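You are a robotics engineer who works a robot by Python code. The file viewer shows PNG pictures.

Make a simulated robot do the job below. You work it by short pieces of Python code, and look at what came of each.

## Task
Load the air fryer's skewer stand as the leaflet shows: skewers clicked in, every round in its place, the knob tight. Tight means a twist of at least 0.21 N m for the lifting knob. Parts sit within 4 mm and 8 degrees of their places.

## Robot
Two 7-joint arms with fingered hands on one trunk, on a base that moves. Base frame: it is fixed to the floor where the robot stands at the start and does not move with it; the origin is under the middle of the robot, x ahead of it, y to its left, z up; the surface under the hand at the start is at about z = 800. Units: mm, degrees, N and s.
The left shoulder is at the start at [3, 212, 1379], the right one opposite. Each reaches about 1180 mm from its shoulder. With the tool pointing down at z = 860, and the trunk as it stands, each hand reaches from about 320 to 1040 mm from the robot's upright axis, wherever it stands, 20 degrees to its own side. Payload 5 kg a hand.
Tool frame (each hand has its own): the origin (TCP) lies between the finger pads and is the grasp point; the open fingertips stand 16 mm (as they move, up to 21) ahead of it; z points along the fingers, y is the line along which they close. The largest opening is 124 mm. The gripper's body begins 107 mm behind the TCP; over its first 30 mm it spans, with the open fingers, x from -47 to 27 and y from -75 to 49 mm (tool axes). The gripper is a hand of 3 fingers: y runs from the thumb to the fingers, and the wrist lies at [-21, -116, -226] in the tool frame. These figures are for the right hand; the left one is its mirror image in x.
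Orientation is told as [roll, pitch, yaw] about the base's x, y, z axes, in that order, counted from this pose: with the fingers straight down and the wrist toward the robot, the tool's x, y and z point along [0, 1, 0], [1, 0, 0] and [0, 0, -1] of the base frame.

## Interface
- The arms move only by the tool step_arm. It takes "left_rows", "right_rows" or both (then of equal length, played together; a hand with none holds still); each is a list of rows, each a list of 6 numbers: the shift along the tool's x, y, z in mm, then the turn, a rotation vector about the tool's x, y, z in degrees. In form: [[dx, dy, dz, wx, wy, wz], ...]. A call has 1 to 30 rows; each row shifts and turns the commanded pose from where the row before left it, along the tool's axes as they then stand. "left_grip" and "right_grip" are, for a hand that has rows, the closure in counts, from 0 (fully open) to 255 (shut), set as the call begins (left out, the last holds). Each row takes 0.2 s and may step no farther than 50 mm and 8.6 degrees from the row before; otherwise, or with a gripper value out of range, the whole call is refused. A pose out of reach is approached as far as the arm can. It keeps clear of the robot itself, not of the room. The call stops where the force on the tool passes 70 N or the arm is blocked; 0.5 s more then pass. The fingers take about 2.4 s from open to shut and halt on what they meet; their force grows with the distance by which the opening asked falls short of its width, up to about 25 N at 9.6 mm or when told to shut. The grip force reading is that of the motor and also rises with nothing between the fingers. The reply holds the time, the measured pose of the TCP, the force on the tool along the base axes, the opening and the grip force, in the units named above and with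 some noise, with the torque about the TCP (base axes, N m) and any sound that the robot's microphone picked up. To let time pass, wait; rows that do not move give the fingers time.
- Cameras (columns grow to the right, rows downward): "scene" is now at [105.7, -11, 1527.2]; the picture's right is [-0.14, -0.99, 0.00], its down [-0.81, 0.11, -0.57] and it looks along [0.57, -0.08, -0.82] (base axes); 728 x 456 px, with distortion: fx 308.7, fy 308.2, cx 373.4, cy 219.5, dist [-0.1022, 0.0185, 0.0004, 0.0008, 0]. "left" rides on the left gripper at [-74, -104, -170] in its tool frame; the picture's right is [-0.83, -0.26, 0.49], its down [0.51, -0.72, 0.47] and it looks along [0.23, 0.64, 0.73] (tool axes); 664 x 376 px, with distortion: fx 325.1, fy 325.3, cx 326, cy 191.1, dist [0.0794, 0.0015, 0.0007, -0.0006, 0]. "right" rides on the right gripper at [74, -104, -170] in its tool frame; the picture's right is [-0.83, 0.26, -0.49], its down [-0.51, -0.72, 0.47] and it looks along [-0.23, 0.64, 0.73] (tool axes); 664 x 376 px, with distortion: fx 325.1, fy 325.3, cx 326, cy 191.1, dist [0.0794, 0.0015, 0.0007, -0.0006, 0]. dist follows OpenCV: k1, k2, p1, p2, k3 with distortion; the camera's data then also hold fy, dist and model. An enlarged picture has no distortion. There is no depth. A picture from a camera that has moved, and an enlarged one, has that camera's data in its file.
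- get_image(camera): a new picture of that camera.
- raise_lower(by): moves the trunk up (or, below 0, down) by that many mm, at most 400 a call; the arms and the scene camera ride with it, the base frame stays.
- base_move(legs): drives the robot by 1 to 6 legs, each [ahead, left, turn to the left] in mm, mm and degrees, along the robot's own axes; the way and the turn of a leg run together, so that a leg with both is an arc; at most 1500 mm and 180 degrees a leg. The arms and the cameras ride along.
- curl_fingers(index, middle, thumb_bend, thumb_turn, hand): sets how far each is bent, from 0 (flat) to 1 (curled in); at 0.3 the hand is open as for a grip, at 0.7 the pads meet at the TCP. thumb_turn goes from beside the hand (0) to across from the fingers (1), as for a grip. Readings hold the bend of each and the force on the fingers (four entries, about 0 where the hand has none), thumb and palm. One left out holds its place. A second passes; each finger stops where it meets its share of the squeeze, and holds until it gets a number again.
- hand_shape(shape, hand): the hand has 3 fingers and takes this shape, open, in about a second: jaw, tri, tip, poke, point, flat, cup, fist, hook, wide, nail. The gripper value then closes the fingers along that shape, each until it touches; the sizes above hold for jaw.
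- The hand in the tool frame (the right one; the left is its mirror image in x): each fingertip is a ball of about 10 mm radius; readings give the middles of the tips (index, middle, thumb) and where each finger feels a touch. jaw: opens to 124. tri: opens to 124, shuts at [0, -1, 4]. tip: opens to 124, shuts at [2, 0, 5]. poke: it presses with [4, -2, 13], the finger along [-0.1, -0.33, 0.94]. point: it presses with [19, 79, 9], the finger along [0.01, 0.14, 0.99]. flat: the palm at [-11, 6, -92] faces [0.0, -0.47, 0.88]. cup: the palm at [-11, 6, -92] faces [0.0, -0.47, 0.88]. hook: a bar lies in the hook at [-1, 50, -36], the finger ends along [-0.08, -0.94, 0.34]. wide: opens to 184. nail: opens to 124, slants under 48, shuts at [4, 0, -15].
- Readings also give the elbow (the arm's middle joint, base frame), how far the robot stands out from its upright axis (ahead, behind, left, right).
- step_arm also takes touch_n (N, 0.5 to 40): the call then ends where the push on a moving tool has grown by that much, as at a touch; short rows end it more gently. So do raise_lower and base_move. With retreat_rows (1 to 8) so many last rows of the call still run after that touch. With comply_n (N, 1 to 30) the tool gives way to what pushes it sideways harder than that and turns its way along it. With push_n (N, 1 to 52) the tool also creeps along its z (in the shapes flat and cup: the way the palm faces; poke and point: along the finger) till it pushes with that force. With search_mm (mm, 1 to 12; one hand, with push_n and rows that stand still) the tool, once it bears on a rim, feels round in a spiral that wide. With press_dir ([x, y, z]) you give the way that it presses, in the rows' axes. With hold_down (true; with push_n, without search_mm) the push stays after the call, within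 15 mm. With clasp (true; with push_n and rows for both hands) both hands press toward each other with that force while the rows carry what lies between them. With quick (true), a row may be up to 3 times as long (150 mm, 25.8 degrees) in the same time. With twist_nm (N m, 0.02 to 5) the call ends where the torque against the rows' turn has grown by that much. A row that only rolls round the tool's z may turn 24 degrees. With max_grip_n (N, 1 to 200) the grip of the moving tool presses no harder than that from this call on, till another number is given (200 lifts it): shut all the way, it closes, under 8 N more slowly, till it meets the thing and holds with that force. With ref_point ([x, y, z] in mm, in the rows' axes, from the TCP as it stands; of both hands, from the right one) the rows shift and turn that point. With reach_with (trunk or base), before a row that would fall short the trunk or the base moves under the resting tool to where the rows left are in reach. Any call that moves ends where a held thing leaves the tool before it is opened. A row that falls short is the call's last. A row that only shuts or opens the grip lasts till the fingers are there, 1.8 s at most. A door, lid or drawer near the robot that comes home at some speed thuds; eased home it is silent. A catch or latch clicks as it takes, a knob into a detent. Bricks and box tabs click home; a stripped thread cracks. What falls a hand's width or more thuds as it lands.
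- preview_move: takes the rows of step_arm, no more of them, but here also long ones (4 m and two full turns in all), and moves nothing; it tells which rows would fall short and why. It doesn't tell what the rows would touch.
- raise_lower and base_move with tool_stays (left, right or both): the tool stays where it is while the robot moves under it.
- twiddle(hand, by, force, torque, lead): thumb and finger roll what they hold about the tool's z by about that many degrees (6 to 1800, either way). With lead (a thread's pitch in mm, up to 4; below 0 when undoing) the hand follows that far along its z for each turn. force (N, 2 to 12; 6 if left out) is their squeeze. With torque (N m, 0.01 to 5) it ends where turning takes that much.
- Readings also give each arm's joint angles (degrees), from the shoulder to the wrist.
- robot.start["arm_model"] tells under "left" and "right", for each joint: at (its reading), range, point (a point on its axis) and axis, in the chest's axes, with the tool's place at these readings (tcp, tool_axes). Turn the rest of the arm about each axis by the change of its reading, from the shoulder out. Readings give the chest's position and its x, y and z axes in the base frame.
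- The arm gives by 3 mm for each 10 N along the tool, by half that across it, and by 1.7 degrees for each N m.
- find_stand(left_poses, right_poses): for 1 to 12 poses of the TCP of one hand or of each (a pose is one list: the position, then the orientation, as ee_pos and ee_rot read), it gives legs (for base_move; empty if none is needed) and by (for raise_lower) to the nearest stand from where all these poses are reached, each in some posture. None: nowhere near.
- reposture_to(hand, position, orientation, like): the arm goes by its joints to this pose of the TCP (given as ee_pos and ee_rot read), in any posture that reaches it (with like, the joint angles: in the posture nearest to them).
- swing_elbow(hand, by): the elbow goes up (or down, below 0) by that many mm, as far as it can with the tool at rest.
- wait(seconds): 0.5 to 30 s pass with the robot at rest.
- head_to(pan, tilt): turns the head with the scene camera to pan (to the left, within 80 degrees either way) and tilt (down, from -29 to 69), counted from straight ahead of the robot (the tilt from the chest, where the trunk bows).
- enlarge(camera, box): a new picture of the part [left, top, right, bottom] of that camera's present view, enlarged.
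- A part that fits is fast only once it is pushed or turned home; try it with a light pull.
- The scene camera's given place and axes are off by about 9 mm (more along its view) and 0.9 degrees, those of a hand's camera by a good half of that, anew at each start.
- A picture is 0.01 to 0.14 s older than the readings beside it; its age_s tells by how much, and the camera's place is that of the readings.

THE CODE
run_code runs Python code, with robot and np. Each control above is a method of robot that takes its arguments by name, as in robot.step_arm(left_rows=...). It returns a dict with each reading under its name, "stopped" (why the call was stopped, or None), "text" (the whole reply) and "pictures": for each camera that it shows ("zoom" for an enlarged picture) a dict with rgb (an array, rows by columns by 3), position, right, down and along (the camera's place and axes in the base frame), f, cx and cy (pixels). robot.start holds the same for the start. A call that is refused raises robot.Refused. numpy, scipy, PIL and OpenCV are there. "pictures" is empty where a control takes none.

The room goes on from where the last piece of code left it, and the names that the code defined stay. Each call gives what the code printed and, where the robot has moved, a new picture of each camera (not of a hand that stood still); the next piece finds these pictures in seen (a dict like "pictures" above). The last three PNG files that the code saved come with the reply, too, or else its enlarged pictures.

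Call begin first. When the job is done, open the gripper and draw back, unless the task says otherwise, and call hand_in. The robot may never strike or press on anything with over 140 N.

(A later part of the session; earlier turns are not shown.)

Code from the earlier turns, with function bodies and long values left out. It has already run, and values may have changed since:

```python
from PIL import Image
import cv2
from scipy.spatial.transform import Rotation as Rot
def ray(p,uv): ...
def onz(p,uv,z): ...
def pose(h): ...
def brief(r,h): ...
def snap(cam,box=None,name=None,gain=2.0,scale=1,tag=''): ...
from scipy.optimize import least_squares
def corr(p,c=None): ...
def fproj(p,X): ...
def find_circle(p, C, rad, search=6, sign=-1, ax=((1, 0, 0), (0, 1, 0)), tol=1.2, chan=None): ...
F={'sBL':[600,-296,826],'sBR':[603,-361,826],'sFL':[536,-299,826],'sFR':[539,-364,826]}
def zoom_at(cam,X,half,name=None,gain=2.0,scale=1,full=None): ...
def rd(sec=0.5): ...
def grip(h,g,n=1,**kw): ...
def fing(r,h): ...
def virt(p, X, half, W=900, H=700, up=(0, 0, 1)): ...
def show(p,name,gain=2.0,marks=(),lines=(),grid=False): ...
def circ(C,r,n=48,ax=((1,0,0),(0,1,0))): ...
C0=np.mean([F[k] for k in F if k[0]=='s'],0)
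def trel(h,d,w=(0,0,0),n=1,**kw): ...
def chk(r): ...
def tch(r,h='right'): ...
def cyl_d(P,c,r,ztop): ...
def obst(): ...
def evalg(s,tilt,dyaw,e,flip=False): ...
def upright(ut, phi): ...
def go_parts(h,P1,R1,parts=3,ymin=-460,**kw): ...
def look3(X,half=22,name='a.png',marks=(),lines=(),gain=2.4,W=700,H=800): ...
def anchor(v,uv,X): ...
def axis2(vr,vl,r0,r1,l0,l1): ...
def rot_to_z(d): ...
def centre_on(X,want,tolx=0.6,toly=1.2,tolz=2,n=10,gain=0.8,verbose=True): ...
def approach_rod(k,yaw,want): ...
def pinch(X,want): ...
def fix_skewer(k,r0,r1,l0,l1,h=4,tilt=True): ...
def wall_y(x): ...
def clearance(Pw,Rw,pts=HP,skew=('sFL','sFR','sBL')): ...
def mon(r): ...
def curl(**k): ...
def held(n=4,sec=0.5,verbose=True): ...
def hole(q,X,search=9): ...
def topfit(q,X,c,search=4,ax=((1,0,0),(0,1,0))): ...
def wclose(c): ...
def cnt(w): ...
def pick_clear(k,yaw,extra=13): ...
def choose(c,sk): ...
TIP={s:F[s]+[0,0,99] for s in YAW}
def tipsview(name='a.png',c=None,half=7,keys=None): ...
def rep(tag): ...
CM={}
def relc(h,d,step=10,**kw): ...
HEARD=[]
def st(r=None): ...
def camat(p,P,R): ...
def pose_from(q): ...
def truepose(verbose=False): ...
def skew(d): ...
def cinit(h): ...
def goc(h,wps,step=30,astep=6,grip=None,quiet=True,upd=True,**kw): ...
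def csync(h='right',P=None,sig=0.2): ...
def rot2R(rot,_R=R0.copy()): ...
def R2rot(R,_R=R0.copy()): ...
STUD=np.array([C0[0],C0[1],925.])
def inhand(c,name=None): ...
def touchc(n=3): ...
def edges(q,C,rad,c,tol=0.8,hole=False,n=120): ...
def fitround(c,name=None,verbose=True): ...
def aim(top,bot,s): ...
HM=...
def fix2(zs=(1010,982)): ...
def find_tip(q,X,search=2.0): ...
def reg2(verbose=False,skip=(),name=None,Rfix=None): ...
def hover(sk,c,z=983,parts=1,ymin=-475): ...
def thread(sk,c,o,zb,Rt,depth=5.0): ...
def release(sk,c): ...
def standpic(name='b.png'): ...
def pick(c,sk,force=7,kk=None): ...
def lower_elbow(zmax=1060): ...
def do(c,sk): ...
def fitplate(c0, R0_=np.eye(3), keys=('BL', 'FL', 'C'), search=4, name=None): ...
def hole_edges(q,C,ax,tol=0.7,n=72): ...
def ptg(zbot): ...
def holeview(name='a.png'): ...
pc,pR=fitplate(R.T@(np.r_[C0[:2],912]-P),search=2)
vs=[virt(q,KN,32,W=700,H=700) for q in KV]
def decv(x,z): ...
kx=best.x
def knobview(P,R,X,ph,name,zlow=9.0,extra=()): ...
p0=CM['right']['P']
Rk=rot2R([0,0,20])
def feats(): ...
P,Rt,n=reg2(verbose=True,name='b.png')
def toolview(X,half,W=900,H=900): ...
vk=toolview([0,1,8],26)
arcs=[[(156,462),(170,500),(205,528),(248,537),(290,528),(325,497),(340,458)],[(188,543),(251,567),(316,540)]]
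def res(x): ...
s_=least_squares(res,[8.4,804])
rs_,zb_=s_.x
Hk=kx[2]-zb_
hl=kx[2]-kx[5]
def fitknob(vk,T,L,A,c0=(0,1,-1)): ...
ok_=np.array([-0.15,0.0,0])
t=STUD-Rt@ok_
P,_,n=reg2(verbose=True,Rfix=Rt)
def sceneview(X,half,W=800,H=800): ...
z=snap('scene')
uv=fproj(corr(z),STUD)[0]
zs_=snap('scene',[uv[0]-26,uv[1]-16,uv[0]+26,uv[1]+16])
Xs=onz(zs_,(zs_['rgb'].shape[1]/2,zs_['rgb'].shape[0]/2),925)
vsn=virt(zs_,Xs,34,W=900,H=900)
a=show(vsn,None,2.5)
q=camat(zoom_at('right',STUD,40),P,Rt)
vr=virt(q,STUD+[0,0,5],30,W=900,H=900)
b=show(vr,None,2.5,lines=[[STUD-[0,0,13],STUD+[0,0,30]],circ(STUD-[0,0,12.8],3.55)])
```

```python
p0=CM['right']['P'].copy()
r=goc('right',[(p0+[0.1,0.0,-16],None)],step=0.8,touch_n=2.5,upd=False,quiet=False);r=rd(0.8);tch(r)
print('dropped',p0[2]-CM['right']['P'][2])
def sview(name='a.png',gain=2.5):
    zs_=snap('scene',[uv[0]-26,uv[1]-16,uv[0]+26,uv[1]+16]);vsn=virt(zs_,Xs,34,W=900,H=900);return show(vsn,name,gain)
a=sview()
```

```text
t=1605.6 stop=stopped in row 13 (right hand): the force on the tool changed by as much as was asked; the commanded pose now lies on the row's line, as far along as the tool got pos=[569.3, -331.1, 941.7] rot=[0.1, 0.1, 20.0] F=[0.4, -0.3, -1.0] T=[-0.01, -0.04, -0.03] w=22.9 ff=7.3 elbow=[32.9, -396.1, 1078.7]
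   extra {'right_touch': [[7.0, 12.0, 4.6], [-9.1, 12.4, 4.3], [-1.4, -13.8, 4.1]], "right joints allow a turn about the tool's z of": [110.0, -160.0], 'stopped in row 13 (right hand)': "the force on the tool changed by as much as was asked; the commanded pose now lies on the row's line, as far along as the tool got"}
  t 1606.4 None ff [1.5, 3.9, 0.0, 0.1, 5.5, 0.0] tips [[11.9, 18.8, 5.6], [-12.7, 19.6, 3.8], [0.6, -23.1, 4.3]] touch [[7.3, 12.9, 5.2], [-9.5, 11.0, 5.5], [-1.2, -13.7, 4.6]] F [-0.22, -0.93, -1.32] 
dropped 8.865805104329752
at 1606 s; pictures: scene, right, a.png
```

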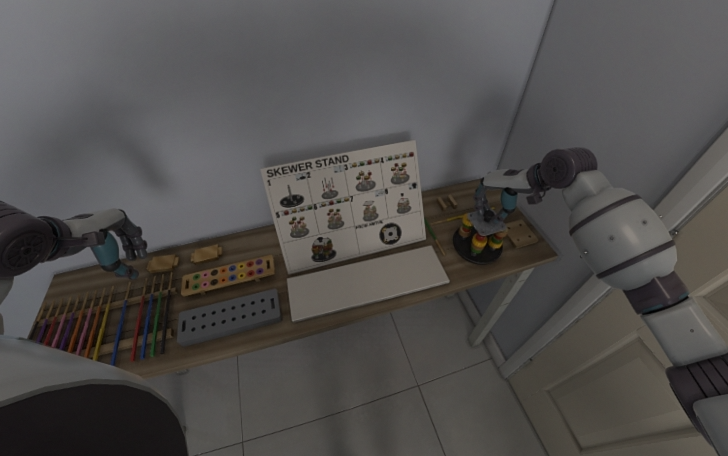

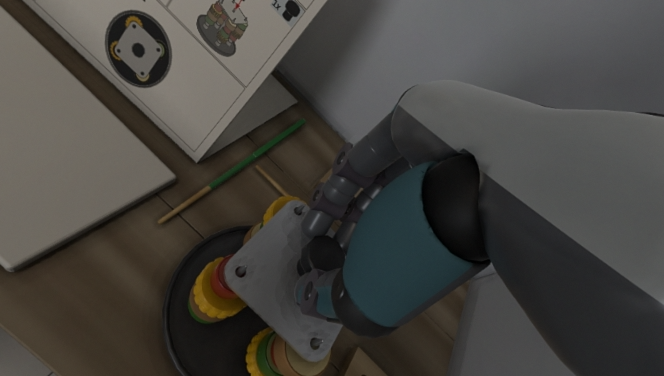

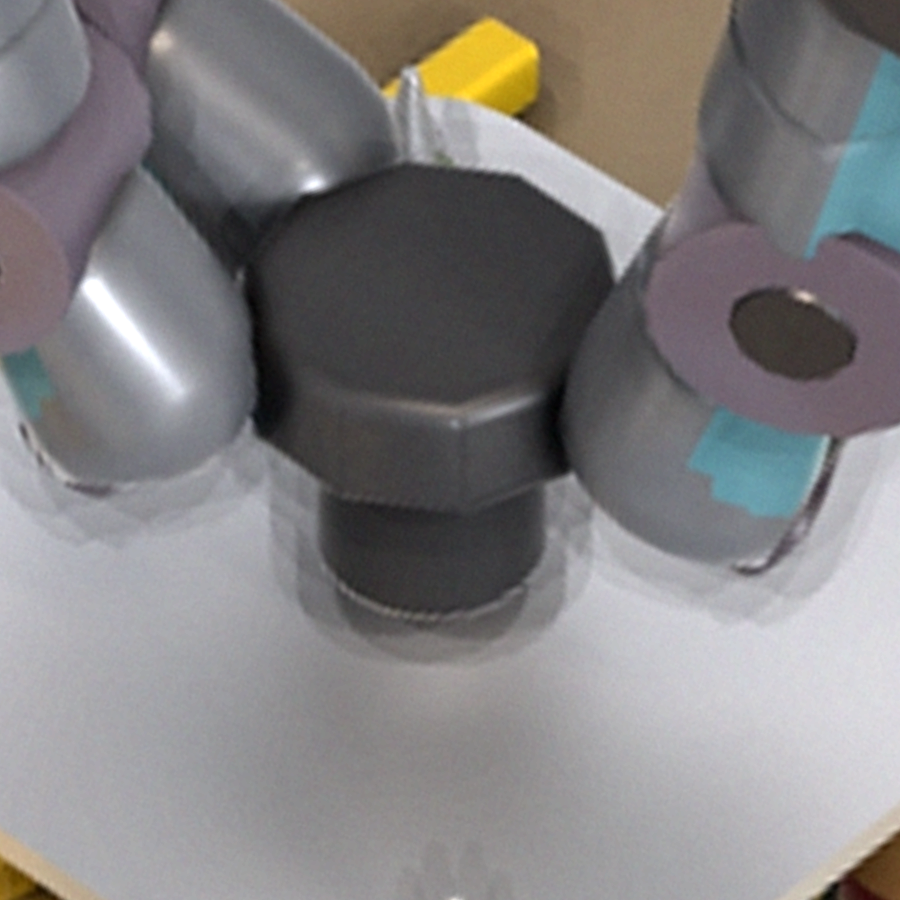

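```python
def turn(deg,n,dz=0,**kw):
    rows=[[0,0,dz/n,0,0,deg/n]]*n
    r=st(robot.step_arm(right_rows=rows,**kw));c=CM['right']
    if r['stopped']: cinit('right')
    else: c['P']=c['P']+c['R'][:,2]*dz;c['R']=c['R']@Rot.from_rotvec([0,0,np.radians(deg)]).as_matrix()
    return r
def tq(r): print('  t',r['t'],'stop',r['stopped'],'rot',r['right_ee_rot'],'z',r['right_ee_pos'][2],'F',r.get('right_mean force',r['right_wrist_force']),'T',r['right_wrist_torque'],'ff',np.array(r['right_finger forces'])[[0,1,4]],'elbow',r['right_elbow'])
r=trel('right',[0,0,0.7]);CM['right']['P'][2]-=0.7;r=rd(0.5);tq(r)
for i in range(2):
    r=chk(turn(36,6,dz=0.1,twist_nm=0.15));tq(r);r=rd(0.6);tq(r)
a=sview()
```

```text
t 1607.2 stop None rot [0.1, 0.1, 20.0] z 941.8 F [-0.83, -0.71, -0.01] T [-0.02, 0.01, -0.02] ff [1.8 4.2 5.6] elbow [32.9, -396.1, 1078.7]
  t 1609.0 stop None rot [0.0, -0.2, -15.8] z 941.6 F [-0.3, 0.2, 1.0] T [0.04, -0.06, 0.01] ff [3.1 3.7 5.3] elbow [29.0, -363.1, 1040.7]
  t 1609.6 stop None rot [-0.1, -0.2, -15.7] z 941.7 F [0.57, 0.52, 0.11] T [0.01, -0.01, 0.04] ff [2.7 3.6 5.3] elbow [29.0, -363.1, 1040.7]
  t 1611.1 stop None rot [0.0, 0.0, -52.0] z 942.0 F [1.9, 0.0, 0.2] T [-0.01, -0.03, 0.01] ff [3.5 3.7 5. ] elbow [70.7, -307.5, 1007.1]
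  t 1611.7 stop None rot [0.0, 0.1, -51.8] z 942.0 F [3.02, 0.32, 0.64] T [0.05, -0.03, -0.01] ff [3.7 3.7 4.9] elbow [70.7, -307.5, 1007.1]
at 1612 s; pictures: scene, right, a.png
```

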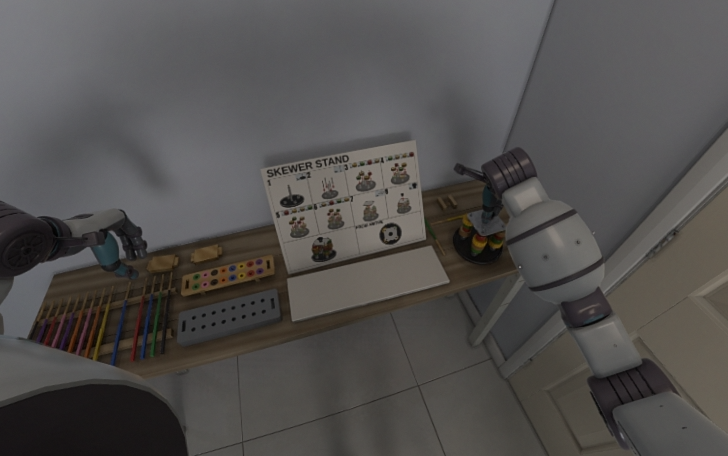

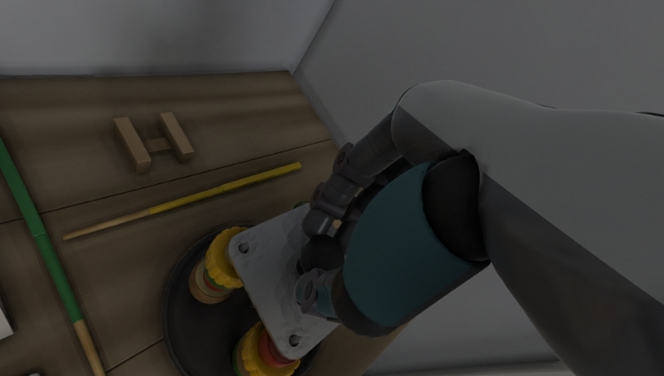

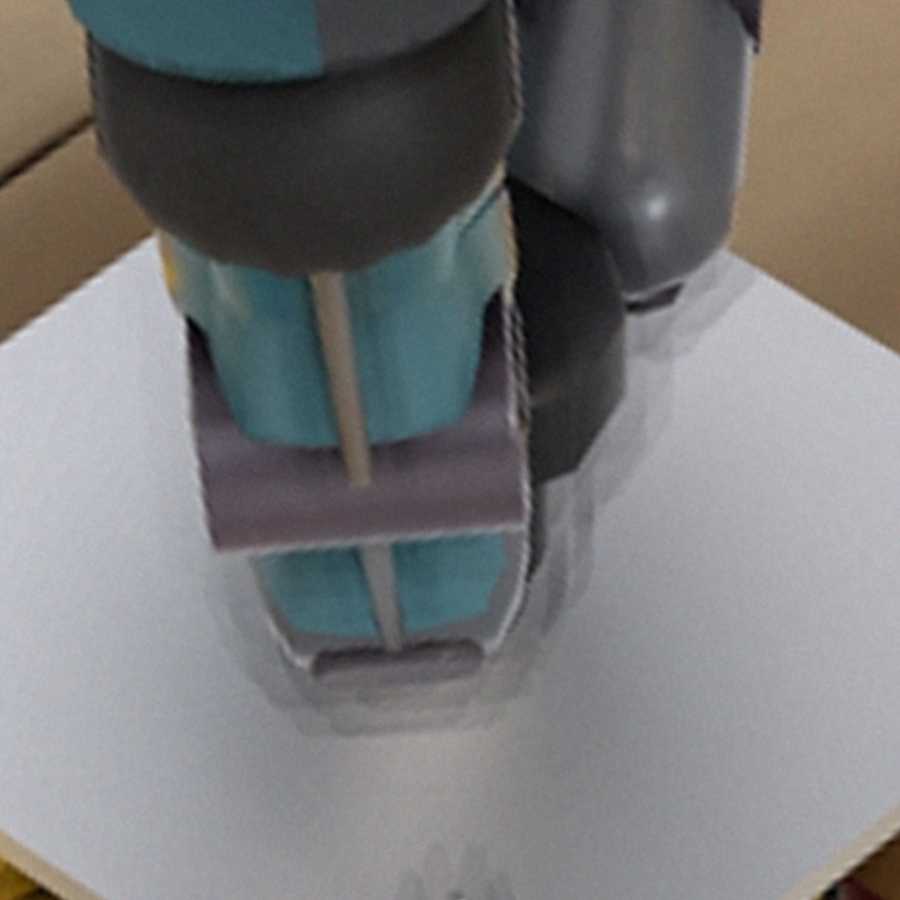

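```python
r=grip('right',cnt(34),4);r=rd(0.5);tq(r)
chk(goc('right',[(CM['right']['P']+[0,0,40],None),([C0[0],C0[1],985],[0,0,2.7])],step=8,astep=7,max_grip_n=200));rd(1.2)
P,Rt,n=reg2(verbose=True);print(P,R2rot(Rt))
if n>=2: CM['right']['C'][:3,:3]+=np.eye(3)*0.4;csync(P=P)
def kview(name='a.png',zt=943):
    a=sview(None);P,R=CM['right']['P'],Rt
    X=np.r_[C0[:2],zt];q=camat(zoom_at('right',X-[0,0,10],36),P,R);vr=virt(q,X-[0,0,10],26,W=900,H=900)
    b=show(vr,None,3.0,lines=[circ(X,14.7),circ(np.r_[C0[:2],912.2],8.77)]);Image.fromarray(np.hstack([a,b])).save(name);return vr
vr=kview()
```

```text
t 1614.0 stop None rot [0.0, 0.1, -51.8] z 940.7 F [-0.2, -0.21, 0.15] T [0.01, 0.04, 0.0] ff [0. 0. 0.] elbow [67.7, -310.8, 1008.7]
     sFR [-0.28 -0.36] 4.48 0.89 True
     sBL [-0.25 -0.38] 4.49 0.89 True
     sFL [-0.21 -0.42] 5.3 1.0 True
   reg ['sFR', 'sBL', 'sFL'] d [0.21 0.43 0.07] maxres 0.04
[ 568.66 -329.64  984.84] [-0.   -0.34  2.53]
at 1619 s; pictures: scene, right, a.png
```

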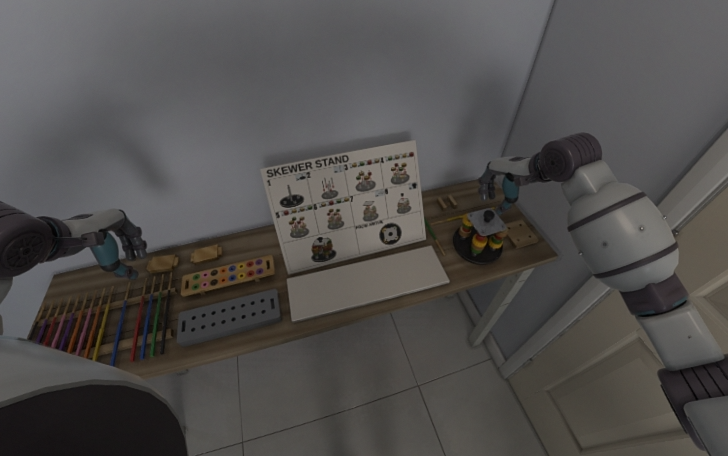

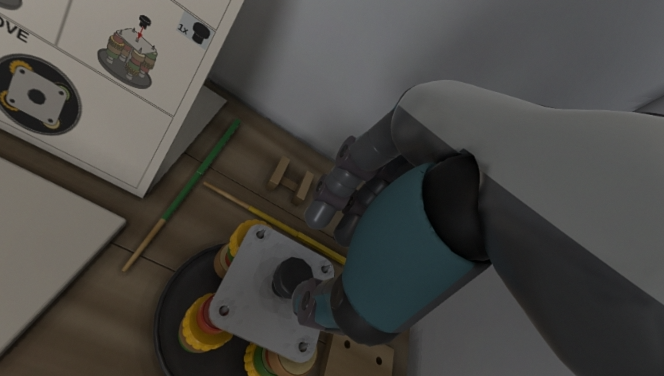

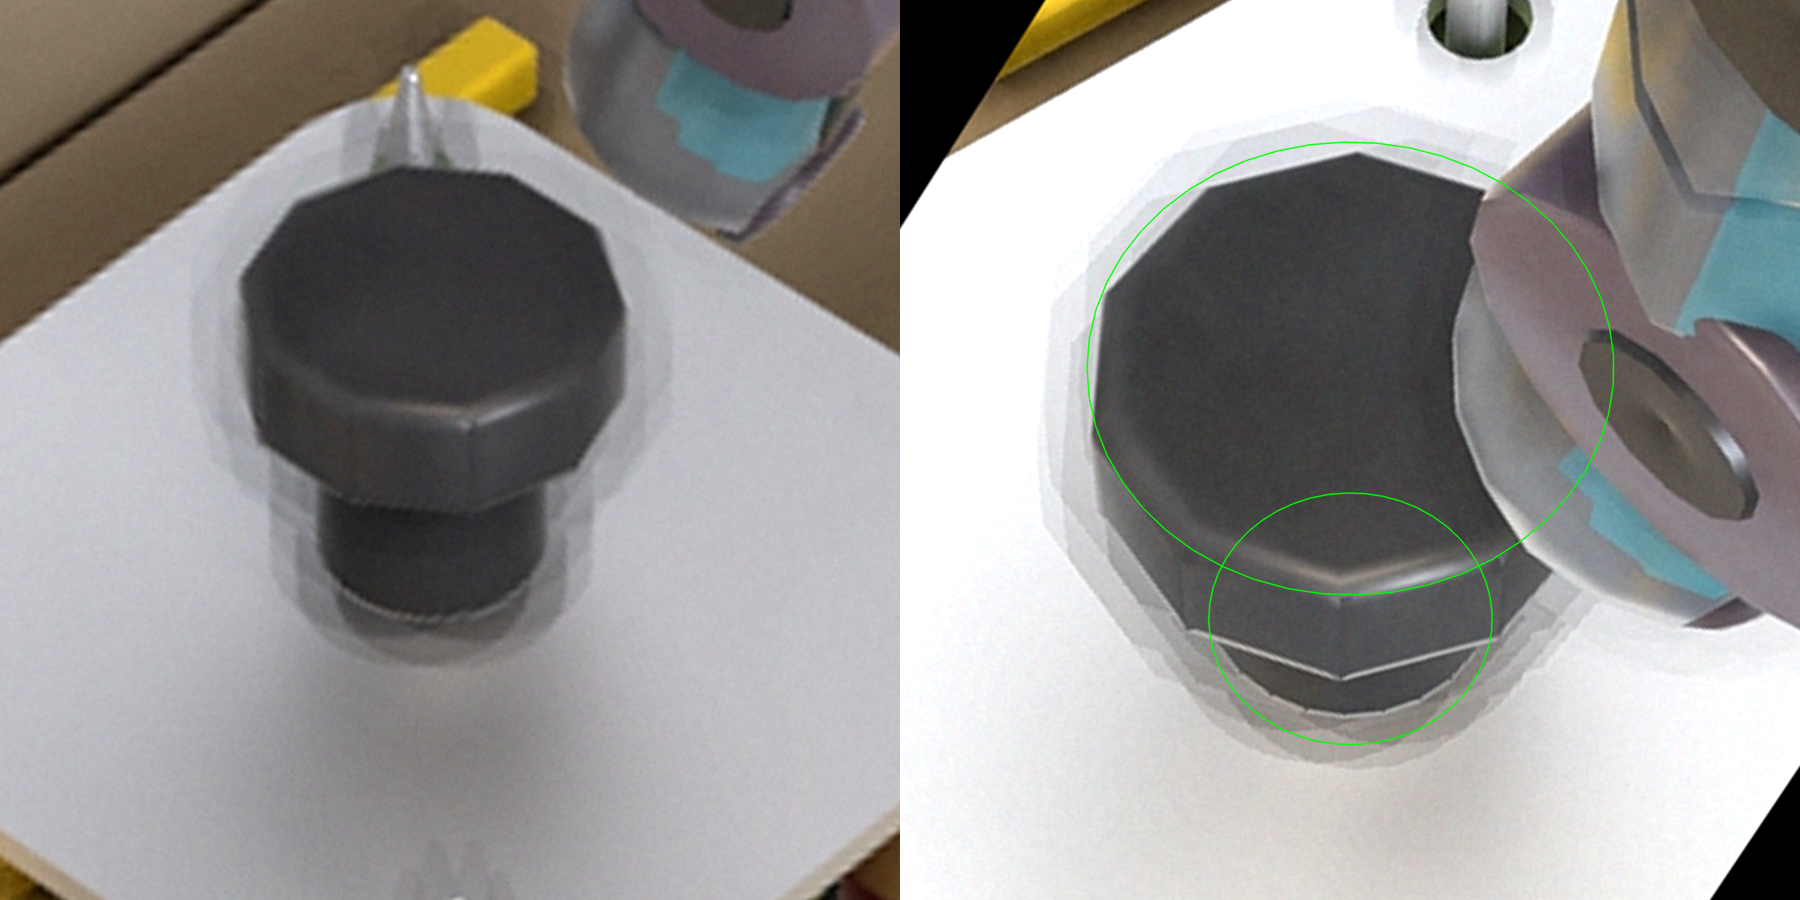

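```python
r=st(robot.hand_shape(shape='tip',hand='right'));r=grip('right',cnt(40),5);fing(r,'right')
R=CM['right']['R'];t=np.r_[C0[:2],942.0]-R@np.array([1.2,-0.5,0])
chk(goc('right',[([t[0],t[1],965],None),(t,None)],step=4,touch_n=2.5,upd=False));r=rd(0.8);tch(r)
r=st(robot.twiddle(hand='right',by=720,force=6,torque=0.1,lead=1.0));brief(r,'right');print(r['text'][-300:])
r=rd(0.8);a=sview()
```

```text
t 1622.3 tip w 42.0 ff 0.0 [0.1, 0.1, 0.0, 0.1, 0.1, 0.1] tips [[1.2, 30.0, 4.9], [-13.4, -4.5, -57.8], [0.3, -30.3, 3.5]] bend [0.56, 0.93, 0.56, 1.0] {'left_mean force': [0.03, 0.05, -0.07], 'right_mean force': [0.0, 0.03, -0.12], "right joints allow a turn about the tool's z of": [140.0, -180.0]}
  t 1625.7 None ff [0.0, 0.0, 0.1, 0.0, 0.0, 0.0] tips [[1.2, 30.0, 4.9], [-13.4, -4.5, -57.8], [0.3, -30.3, 3.5]] touch None F [0.17, 0.13, 0.0] 
t=1666.1 stop=None pos=[568.0, -332.0, 939.3] rot=[0.0, -0.2, 2.6] F=[-0.3, -0.5, -0.5] T=[0.03, -0.03, 0.02] w=28.5 ff=0.0 elbow=[23.4, -378.6, 1050.7]
   extra {'left_mean force': [0.04, 0.11, -0.09], 'right_mean force': [0.26, -0.07, 0.26], 'fingers rolled': 721.0, 'strokes': 19}
(down, up): [-563.0, 1.0]
robot x, y, heading: [3.3, 153.4, -25.1]
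stands out: [778.0, 270.0, 671.0, 563.0]
chest position: [-14.6, 156.0, 1380.5]
chest axes: [[0.8997, -0.4189, -0.1227], [0.4221, 0.9065, 0.0], [0.1112, -0.0517, 0.9924]]
head pan, tilt: [10.0, 47.9]
fingers rolled: 721.0
strokes: 19
at 1667 s; pictures: scene, right, a.png
```

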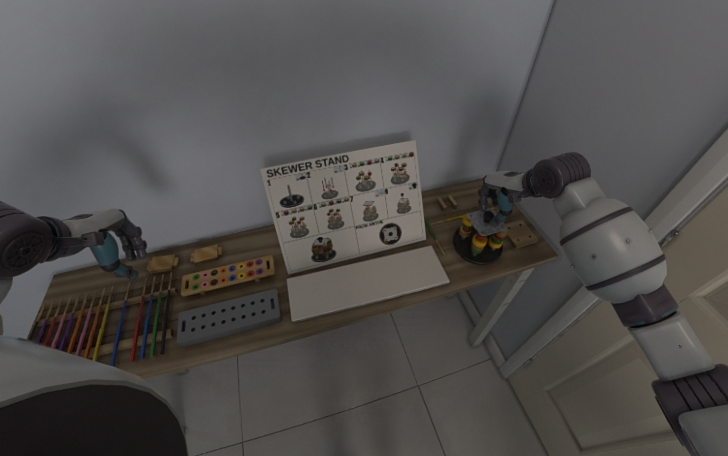

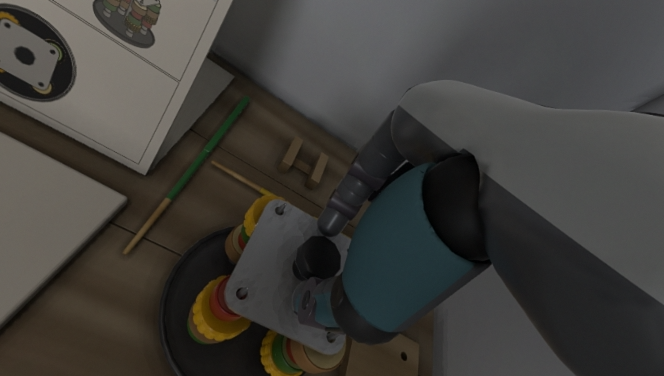

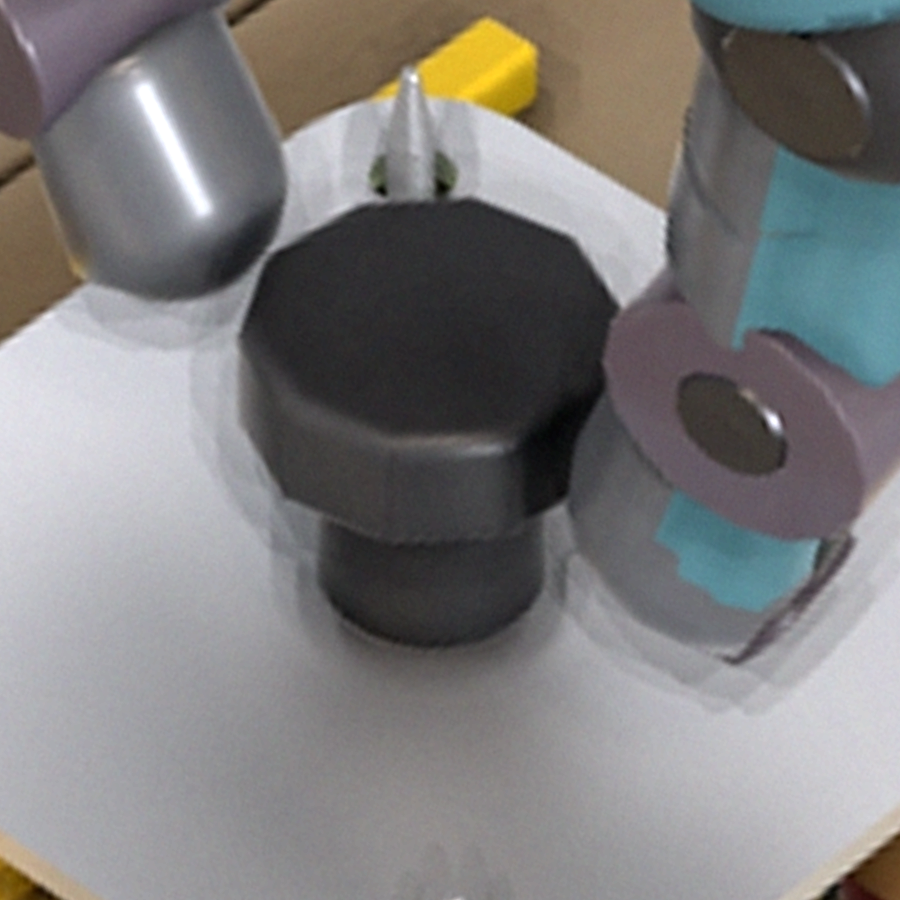

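```python
r=st(robot.twiddle(hand='right',by=450,force=6,torque=0.06,lead=1.5));brief(r,'right');print(r['text'][-300:])
r=rd(0.8);a=sview();print(HEARD)
```

```text
t=1677.9 stop=the twist at the wrist rose to the torque asked for pos=[568.0, -332.0, 939.3] rot=[0.0, -0.2, 2.6] F=[0.1, -0.7, 0.3] T=[0.02, -0.01, -0.02] w=35.7 ff=0.1 elbow=[23.4, -378.6, 1050.7]
   extra {'left_mean force': [-0.14, -0.12, 0.09], 'right_mean force': [-0.33, -0.2, 0.05], 'fingers rolled': 159.0, 'strokes': 4}
-25.1]
stands out: [778.0, 270.0, 671.0, 563.0]
chest position: [-14.6, 156.0, 1380.5]
chest axes: [[0.8997, -0.4189, -0.1227], [0.4221, 0.9065, 0.0], [0.1112, -0.0518, 0.9924]]
head pan, tilt: [10.0, 47.9]
fingers rolled: 159.0
strokes: 4
stopped: the twist at the wrist rose to the torque asked for
[(937.5, 'snap'), (1095.7, 'pop'), (1098.6, 'snap'), (1320.0, 'thud')]
at 1679 s; pictures: scene, a.png
```

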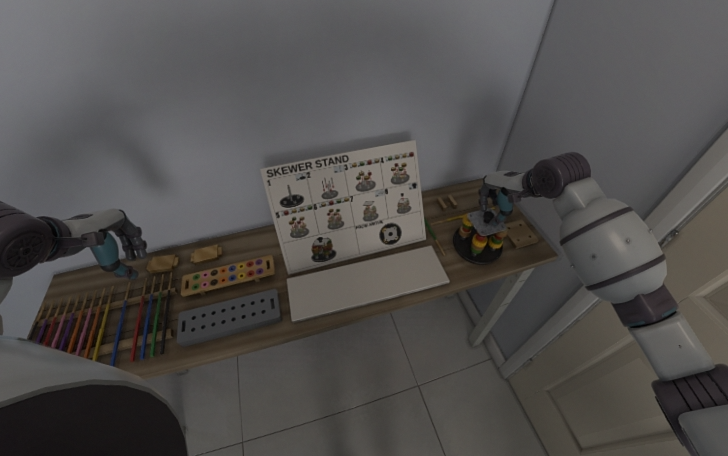

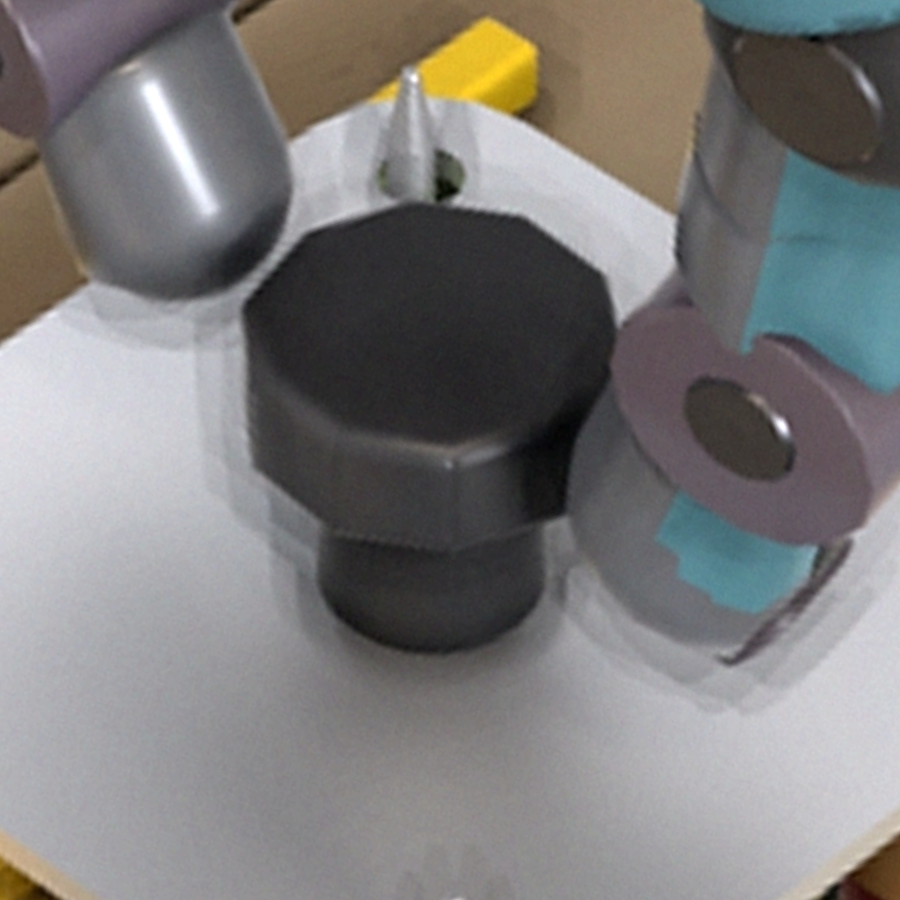

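```python
r=rd(0.5);cinit('right');r=grip('right',cnt(42),3)
chk(goc('right',[(CM['right']['P']+[0,0,35],None),([C0[0]+15,C0[1]-22,985],[0,0,2.7])],step=8,astep=7));
r=st(robot.hand_shape(shape='tri',hand='right'));r=grip('right',cnt(35),5);rd(0.8)
def platepose(name='a.png'):
    global pc,pR,Rt
    P,Rt,n=reg2()
    if n>=2: CM['right']['C'][:3,:3]+=np.eye(3)*0.4;csync(P=P)
    full=snap('right');ims=[];O={}
    for sk in TIP:
        X=np.r_[F[sk][:2],912.2];z=zoom_at('right',X,14,full=full)
        if z is None: continue
        q=camat(z,P,Rt)
        try: C,rad,inl=find_circle(q,X,3.55,search=2.5,sign=1,tol=0.5)
        except Exception: continue
        rr=X[:2]-C0[:2];rr/=np.linalg.norm(rr);d=(C-X)[:2]
        print('   ',sk,'hole-rod',d.round(2),'ccw',round(rr[0]*d[1]-rr[1]*d[0],2),'rad',round(rad,2),round(inl,2))
        ims.append(show(virt(q,X,9,W=400,H=400),None,2.2,lines=[circ(C,rad),circ(X,2)]))
    Image.fromarray(np.hstack(ims)).save(name);return P
P=platepose('b.png');vr=kview(zt=938.2)
```

```text
reg ['sFR', 'sBL', 'sFL'] d [0.2  0.78 0.08] maxres 0.03
    sFR hole-rod [-0.46  0.02] ccw -0.36 rad 3.56 0.75
    sBL hole-rod [ 0.39 -0.64] ccw -0.72 rad 3.57 0.79
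    sFL hole-rod [0.31 0.1 ] ccw -0.28 rad 3.57 0.92
    sBR hole-rod [-0.34 -0.7 ] ccw -0.75 rad 3.57 0.75
at 1687 s; pictures: scene, right, b.png, a.png
```

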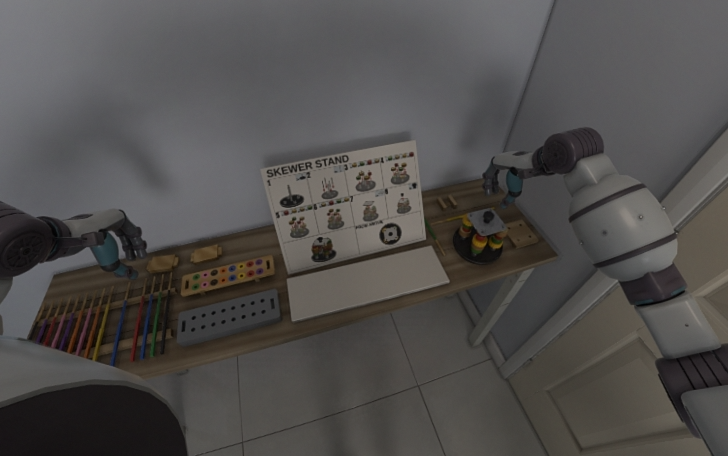

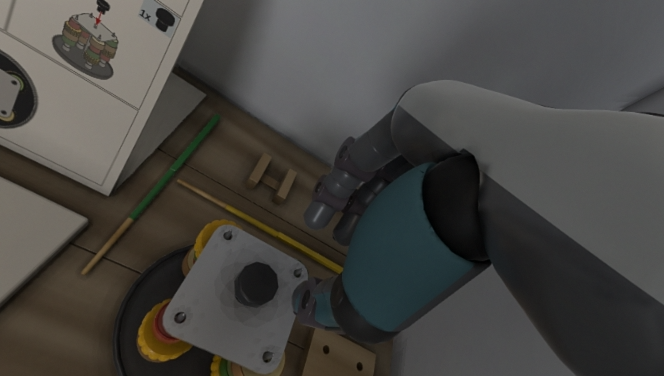

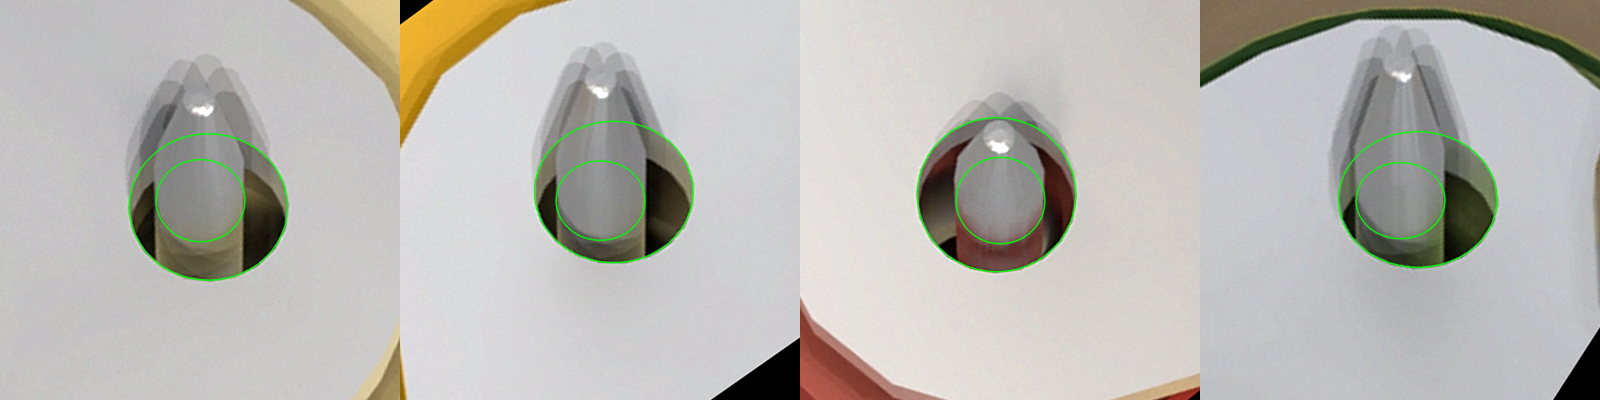

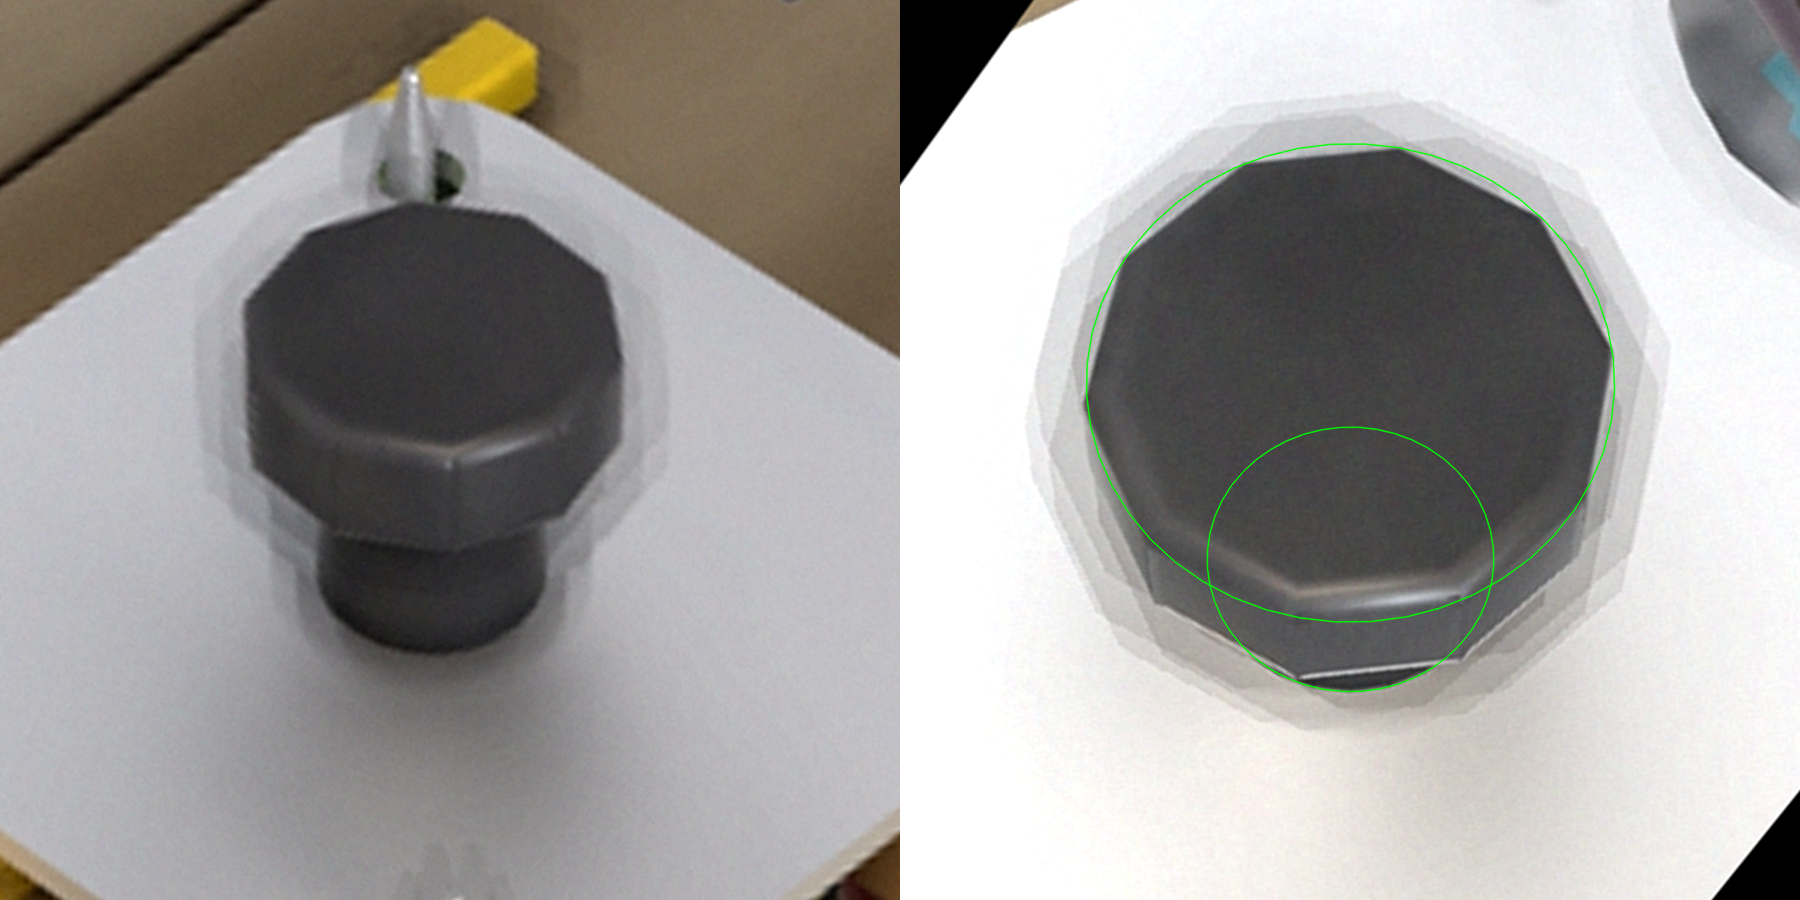

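```python
A=[np.degrees(np.arctan2(*(onz(vr,(u-900,v_),938.2)[:2]-C0[:2])[::-1])) for u,v_ in [(1397,148),(1246,163),(1539,216),(1611,351),(1124,260),(1085,402)]]
print(np.mod(A,36));ph=np.degrees(np.angle(np.mean(np.exp(1j*np.radians(A)*10))))/10;yk=(ph+18)%36;yk=yk if yk>5 else yk+36;print(ph,yk)
Rk=rot2R([0,0,yk]);GK=np.array([-0.3,0.6,0]);t=np.r_[C0[:2],936.8]-Rk@GK
chk(goc('right',[([t[0],t[1],975],Rk)],step=8,astep=6));rd(1)
P,Rt,n=reg2()
if n>=2: CM['right']['C'][:3,:3]+=np.eye(3)*0.4;csync(P=P)
chk(goc('right',[([t[0],t[1],955],None),(t,None)],step=3,touch_n=2.5,upd=False));r=rd(0.6)
def Tz(n=6):
    T=[];Fm=[]
    for i in range(n):
        r=rd(0.5);T.append(r['right_wrist_torque']);Fm.append(r['right_mean force'])
    return np.mean(T,0),np.mean(Fm,0),r
T0,F0,r=Tz(8);print('zero',T0,F0)
r=grip('right',255,7,max_grip_n=7);T,Fm,r=Tz(3);print(T,Fm);tch(r)
r=grip('right',255,4,max_grip_n=16);T,Fm,r=Tz(3);print(T,Fm);tch(r)
a=sview()
```

```text
[34.62 32.97 34.33 33.32 33.52 33.25]
-2.3306987175182083 15.669301282481792
   reg ['sFR', 'sBL', 'sFL'] d [0.15 0.06 1.06] maxres 0.04
zero [-0.    0.01 -0.  ] [0.01 0.06 0.07]
[ 0.01  0.   -0.01] [-0.25  0.02 -0.09]
  t 1701.0 None ff [3.0, 1.8, 0.1, 0.0, 5.0, 0.0] tips [[11.5, 19.7, 5.0], [-12.1, 19.5, 5.1], [0.0, -23.2, 4.3]] touch [[8.9, 13.2, 6.1], [-8.1, 12.0, 5.4], [-1.0, -14.4, 3.9]] F [-0.3, -0.17, 0.08] 
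[ 0.01 -0.01 -0.03] [-1.34  1.07  0.05]
  t 1703.3 None ff [5.3, 4.0, 0.0, 0.0, 11.0, 0.0] tips [[12.8, 18.4, 5.4], [-13.2, 20.3, 5.1], [-0.1, -21.4, 2.9]] touch [[8.3, 13.3, 6.3], [-9.5, 13.1, 4.7], [-0.9, -14.3, 3.4]] F [-1.38, 1.21, -0.16]
at 1703 s; pictures: scene, right, a.png
```

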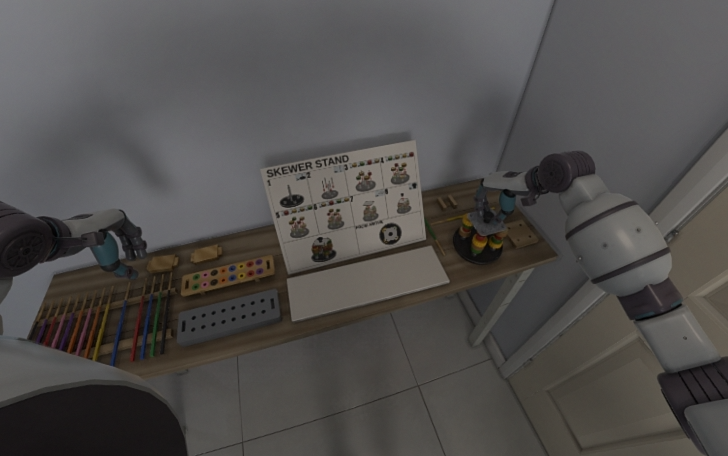

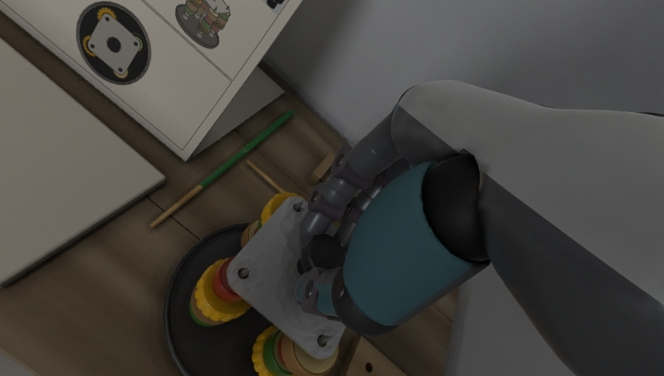

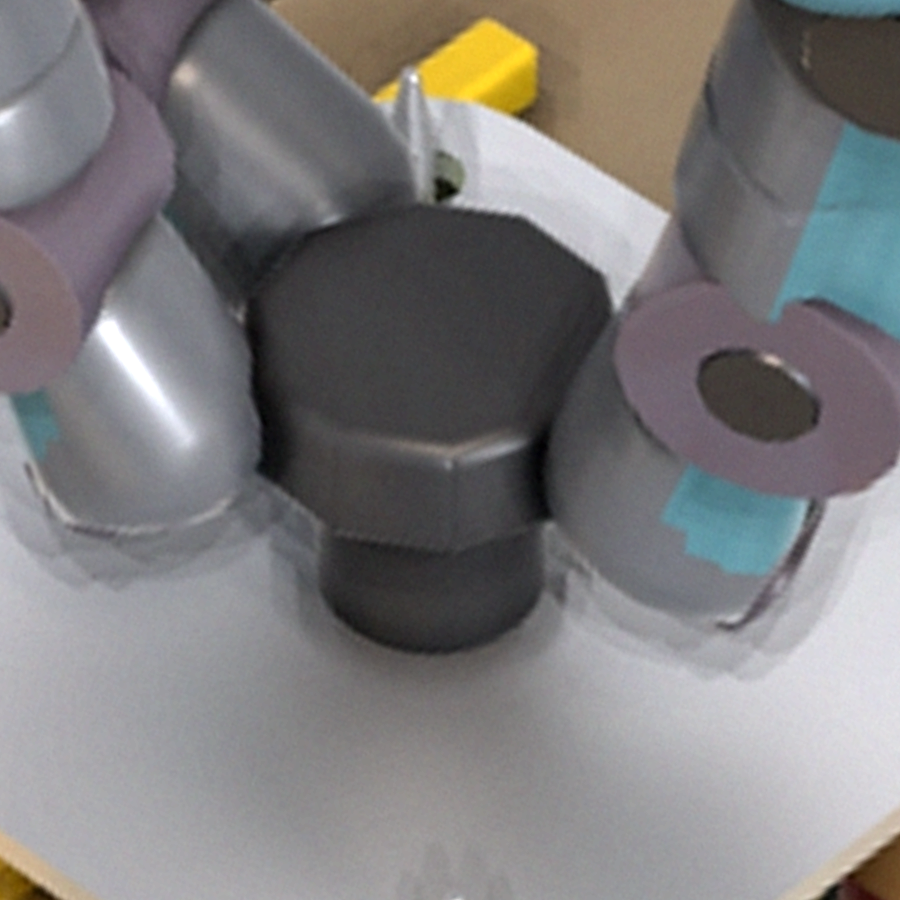

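```python
def watch():
    full=snap('right');P,R=CM['right']['P'],pose_from(corr(full))[1];tp={};off={}
    for sk in ('sFL','sBL','sFR'):
        X=TIP[sk];uv_=fproj(camat(full,P,R),X)[0]
        if not(8<uv_[0]<656 and 8<uv_[1]<368) or cv2.pointPolygonTest(HM,(float(uv_[0]),float(uv_[1])),False)>0: continue
        q=camat(zoom_at('right',X-[0,0,6],13,full=full),P,R)
        try:
            C,sc,inl=find_tip(q,X,search=3)
            if sc<3.3: continue
            tp[sk]=C;Xh=np.r_[C[:2],912.2];H,rad,ih=find_circle(q,Xh,3.55,search=2,sign=1,tol=0.5)
            rr=X[:2]-C0[:2];rr/=np.linalg.norm(rr);d=(H-Xh)[:2];off[sk]=round(float(rr[0]*d[1]-rr[1]*d[0]),2)
        except Exception: pass
    yaw=None
    if len(tp)>=2:
        a,b=list(tp)[:2];u1=tp[b]-tp[a];u0=TIP[b]-TIP[a];yaw=round(float(np.degrees(np.arctan2(u0[0]*u1[1]-u0[1]*u1[0],u0[:2]@u1[:2]))),2)
    return off,yaw,{k_:(v_-TIP[k_])[:2].round(1).tolist() for k_,v_ in tp.items()}
print(watch());tot=0
for i in range(8):
    r=turn(3,3,dz=0.012);tot+=3;T,Fm,r=Tz(4);w=watch()
    print(tot,'Tz',round(T[2],3),'F',Fm.round(1),np.array(r['right_finger forces'])[[0,1,4]],w)
    if T[2]>0.27 or (w[0] and min(w[0].values())<-1.25) or w[1] is None or abs(w[1])>1.0 or HEARD[-1][0]>1600: break
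a=sview()
```

```text
({'sFL': -0.35, 'sBL': -1.96, 'sFR': -0.26}, 1.88, {'sFL': [-0.0, -0.2], 'sBL': [0.4, 2.0], 'sFR': [-0.1, -0.1]})
3 Tz 0.053 F [-0.2  0.6  0.3] [ 5.1  5.  10.7] ({'sFL': -0.36, 'sBL': -1.72, 'sFR': -0.26}, 1.8, {'sFL': [0.2, -0.8], 'sBL': [0.7, 1.3], 'sFR': [0.1, -0.6]})
at 1706 s; pictures: scene, a.png
```

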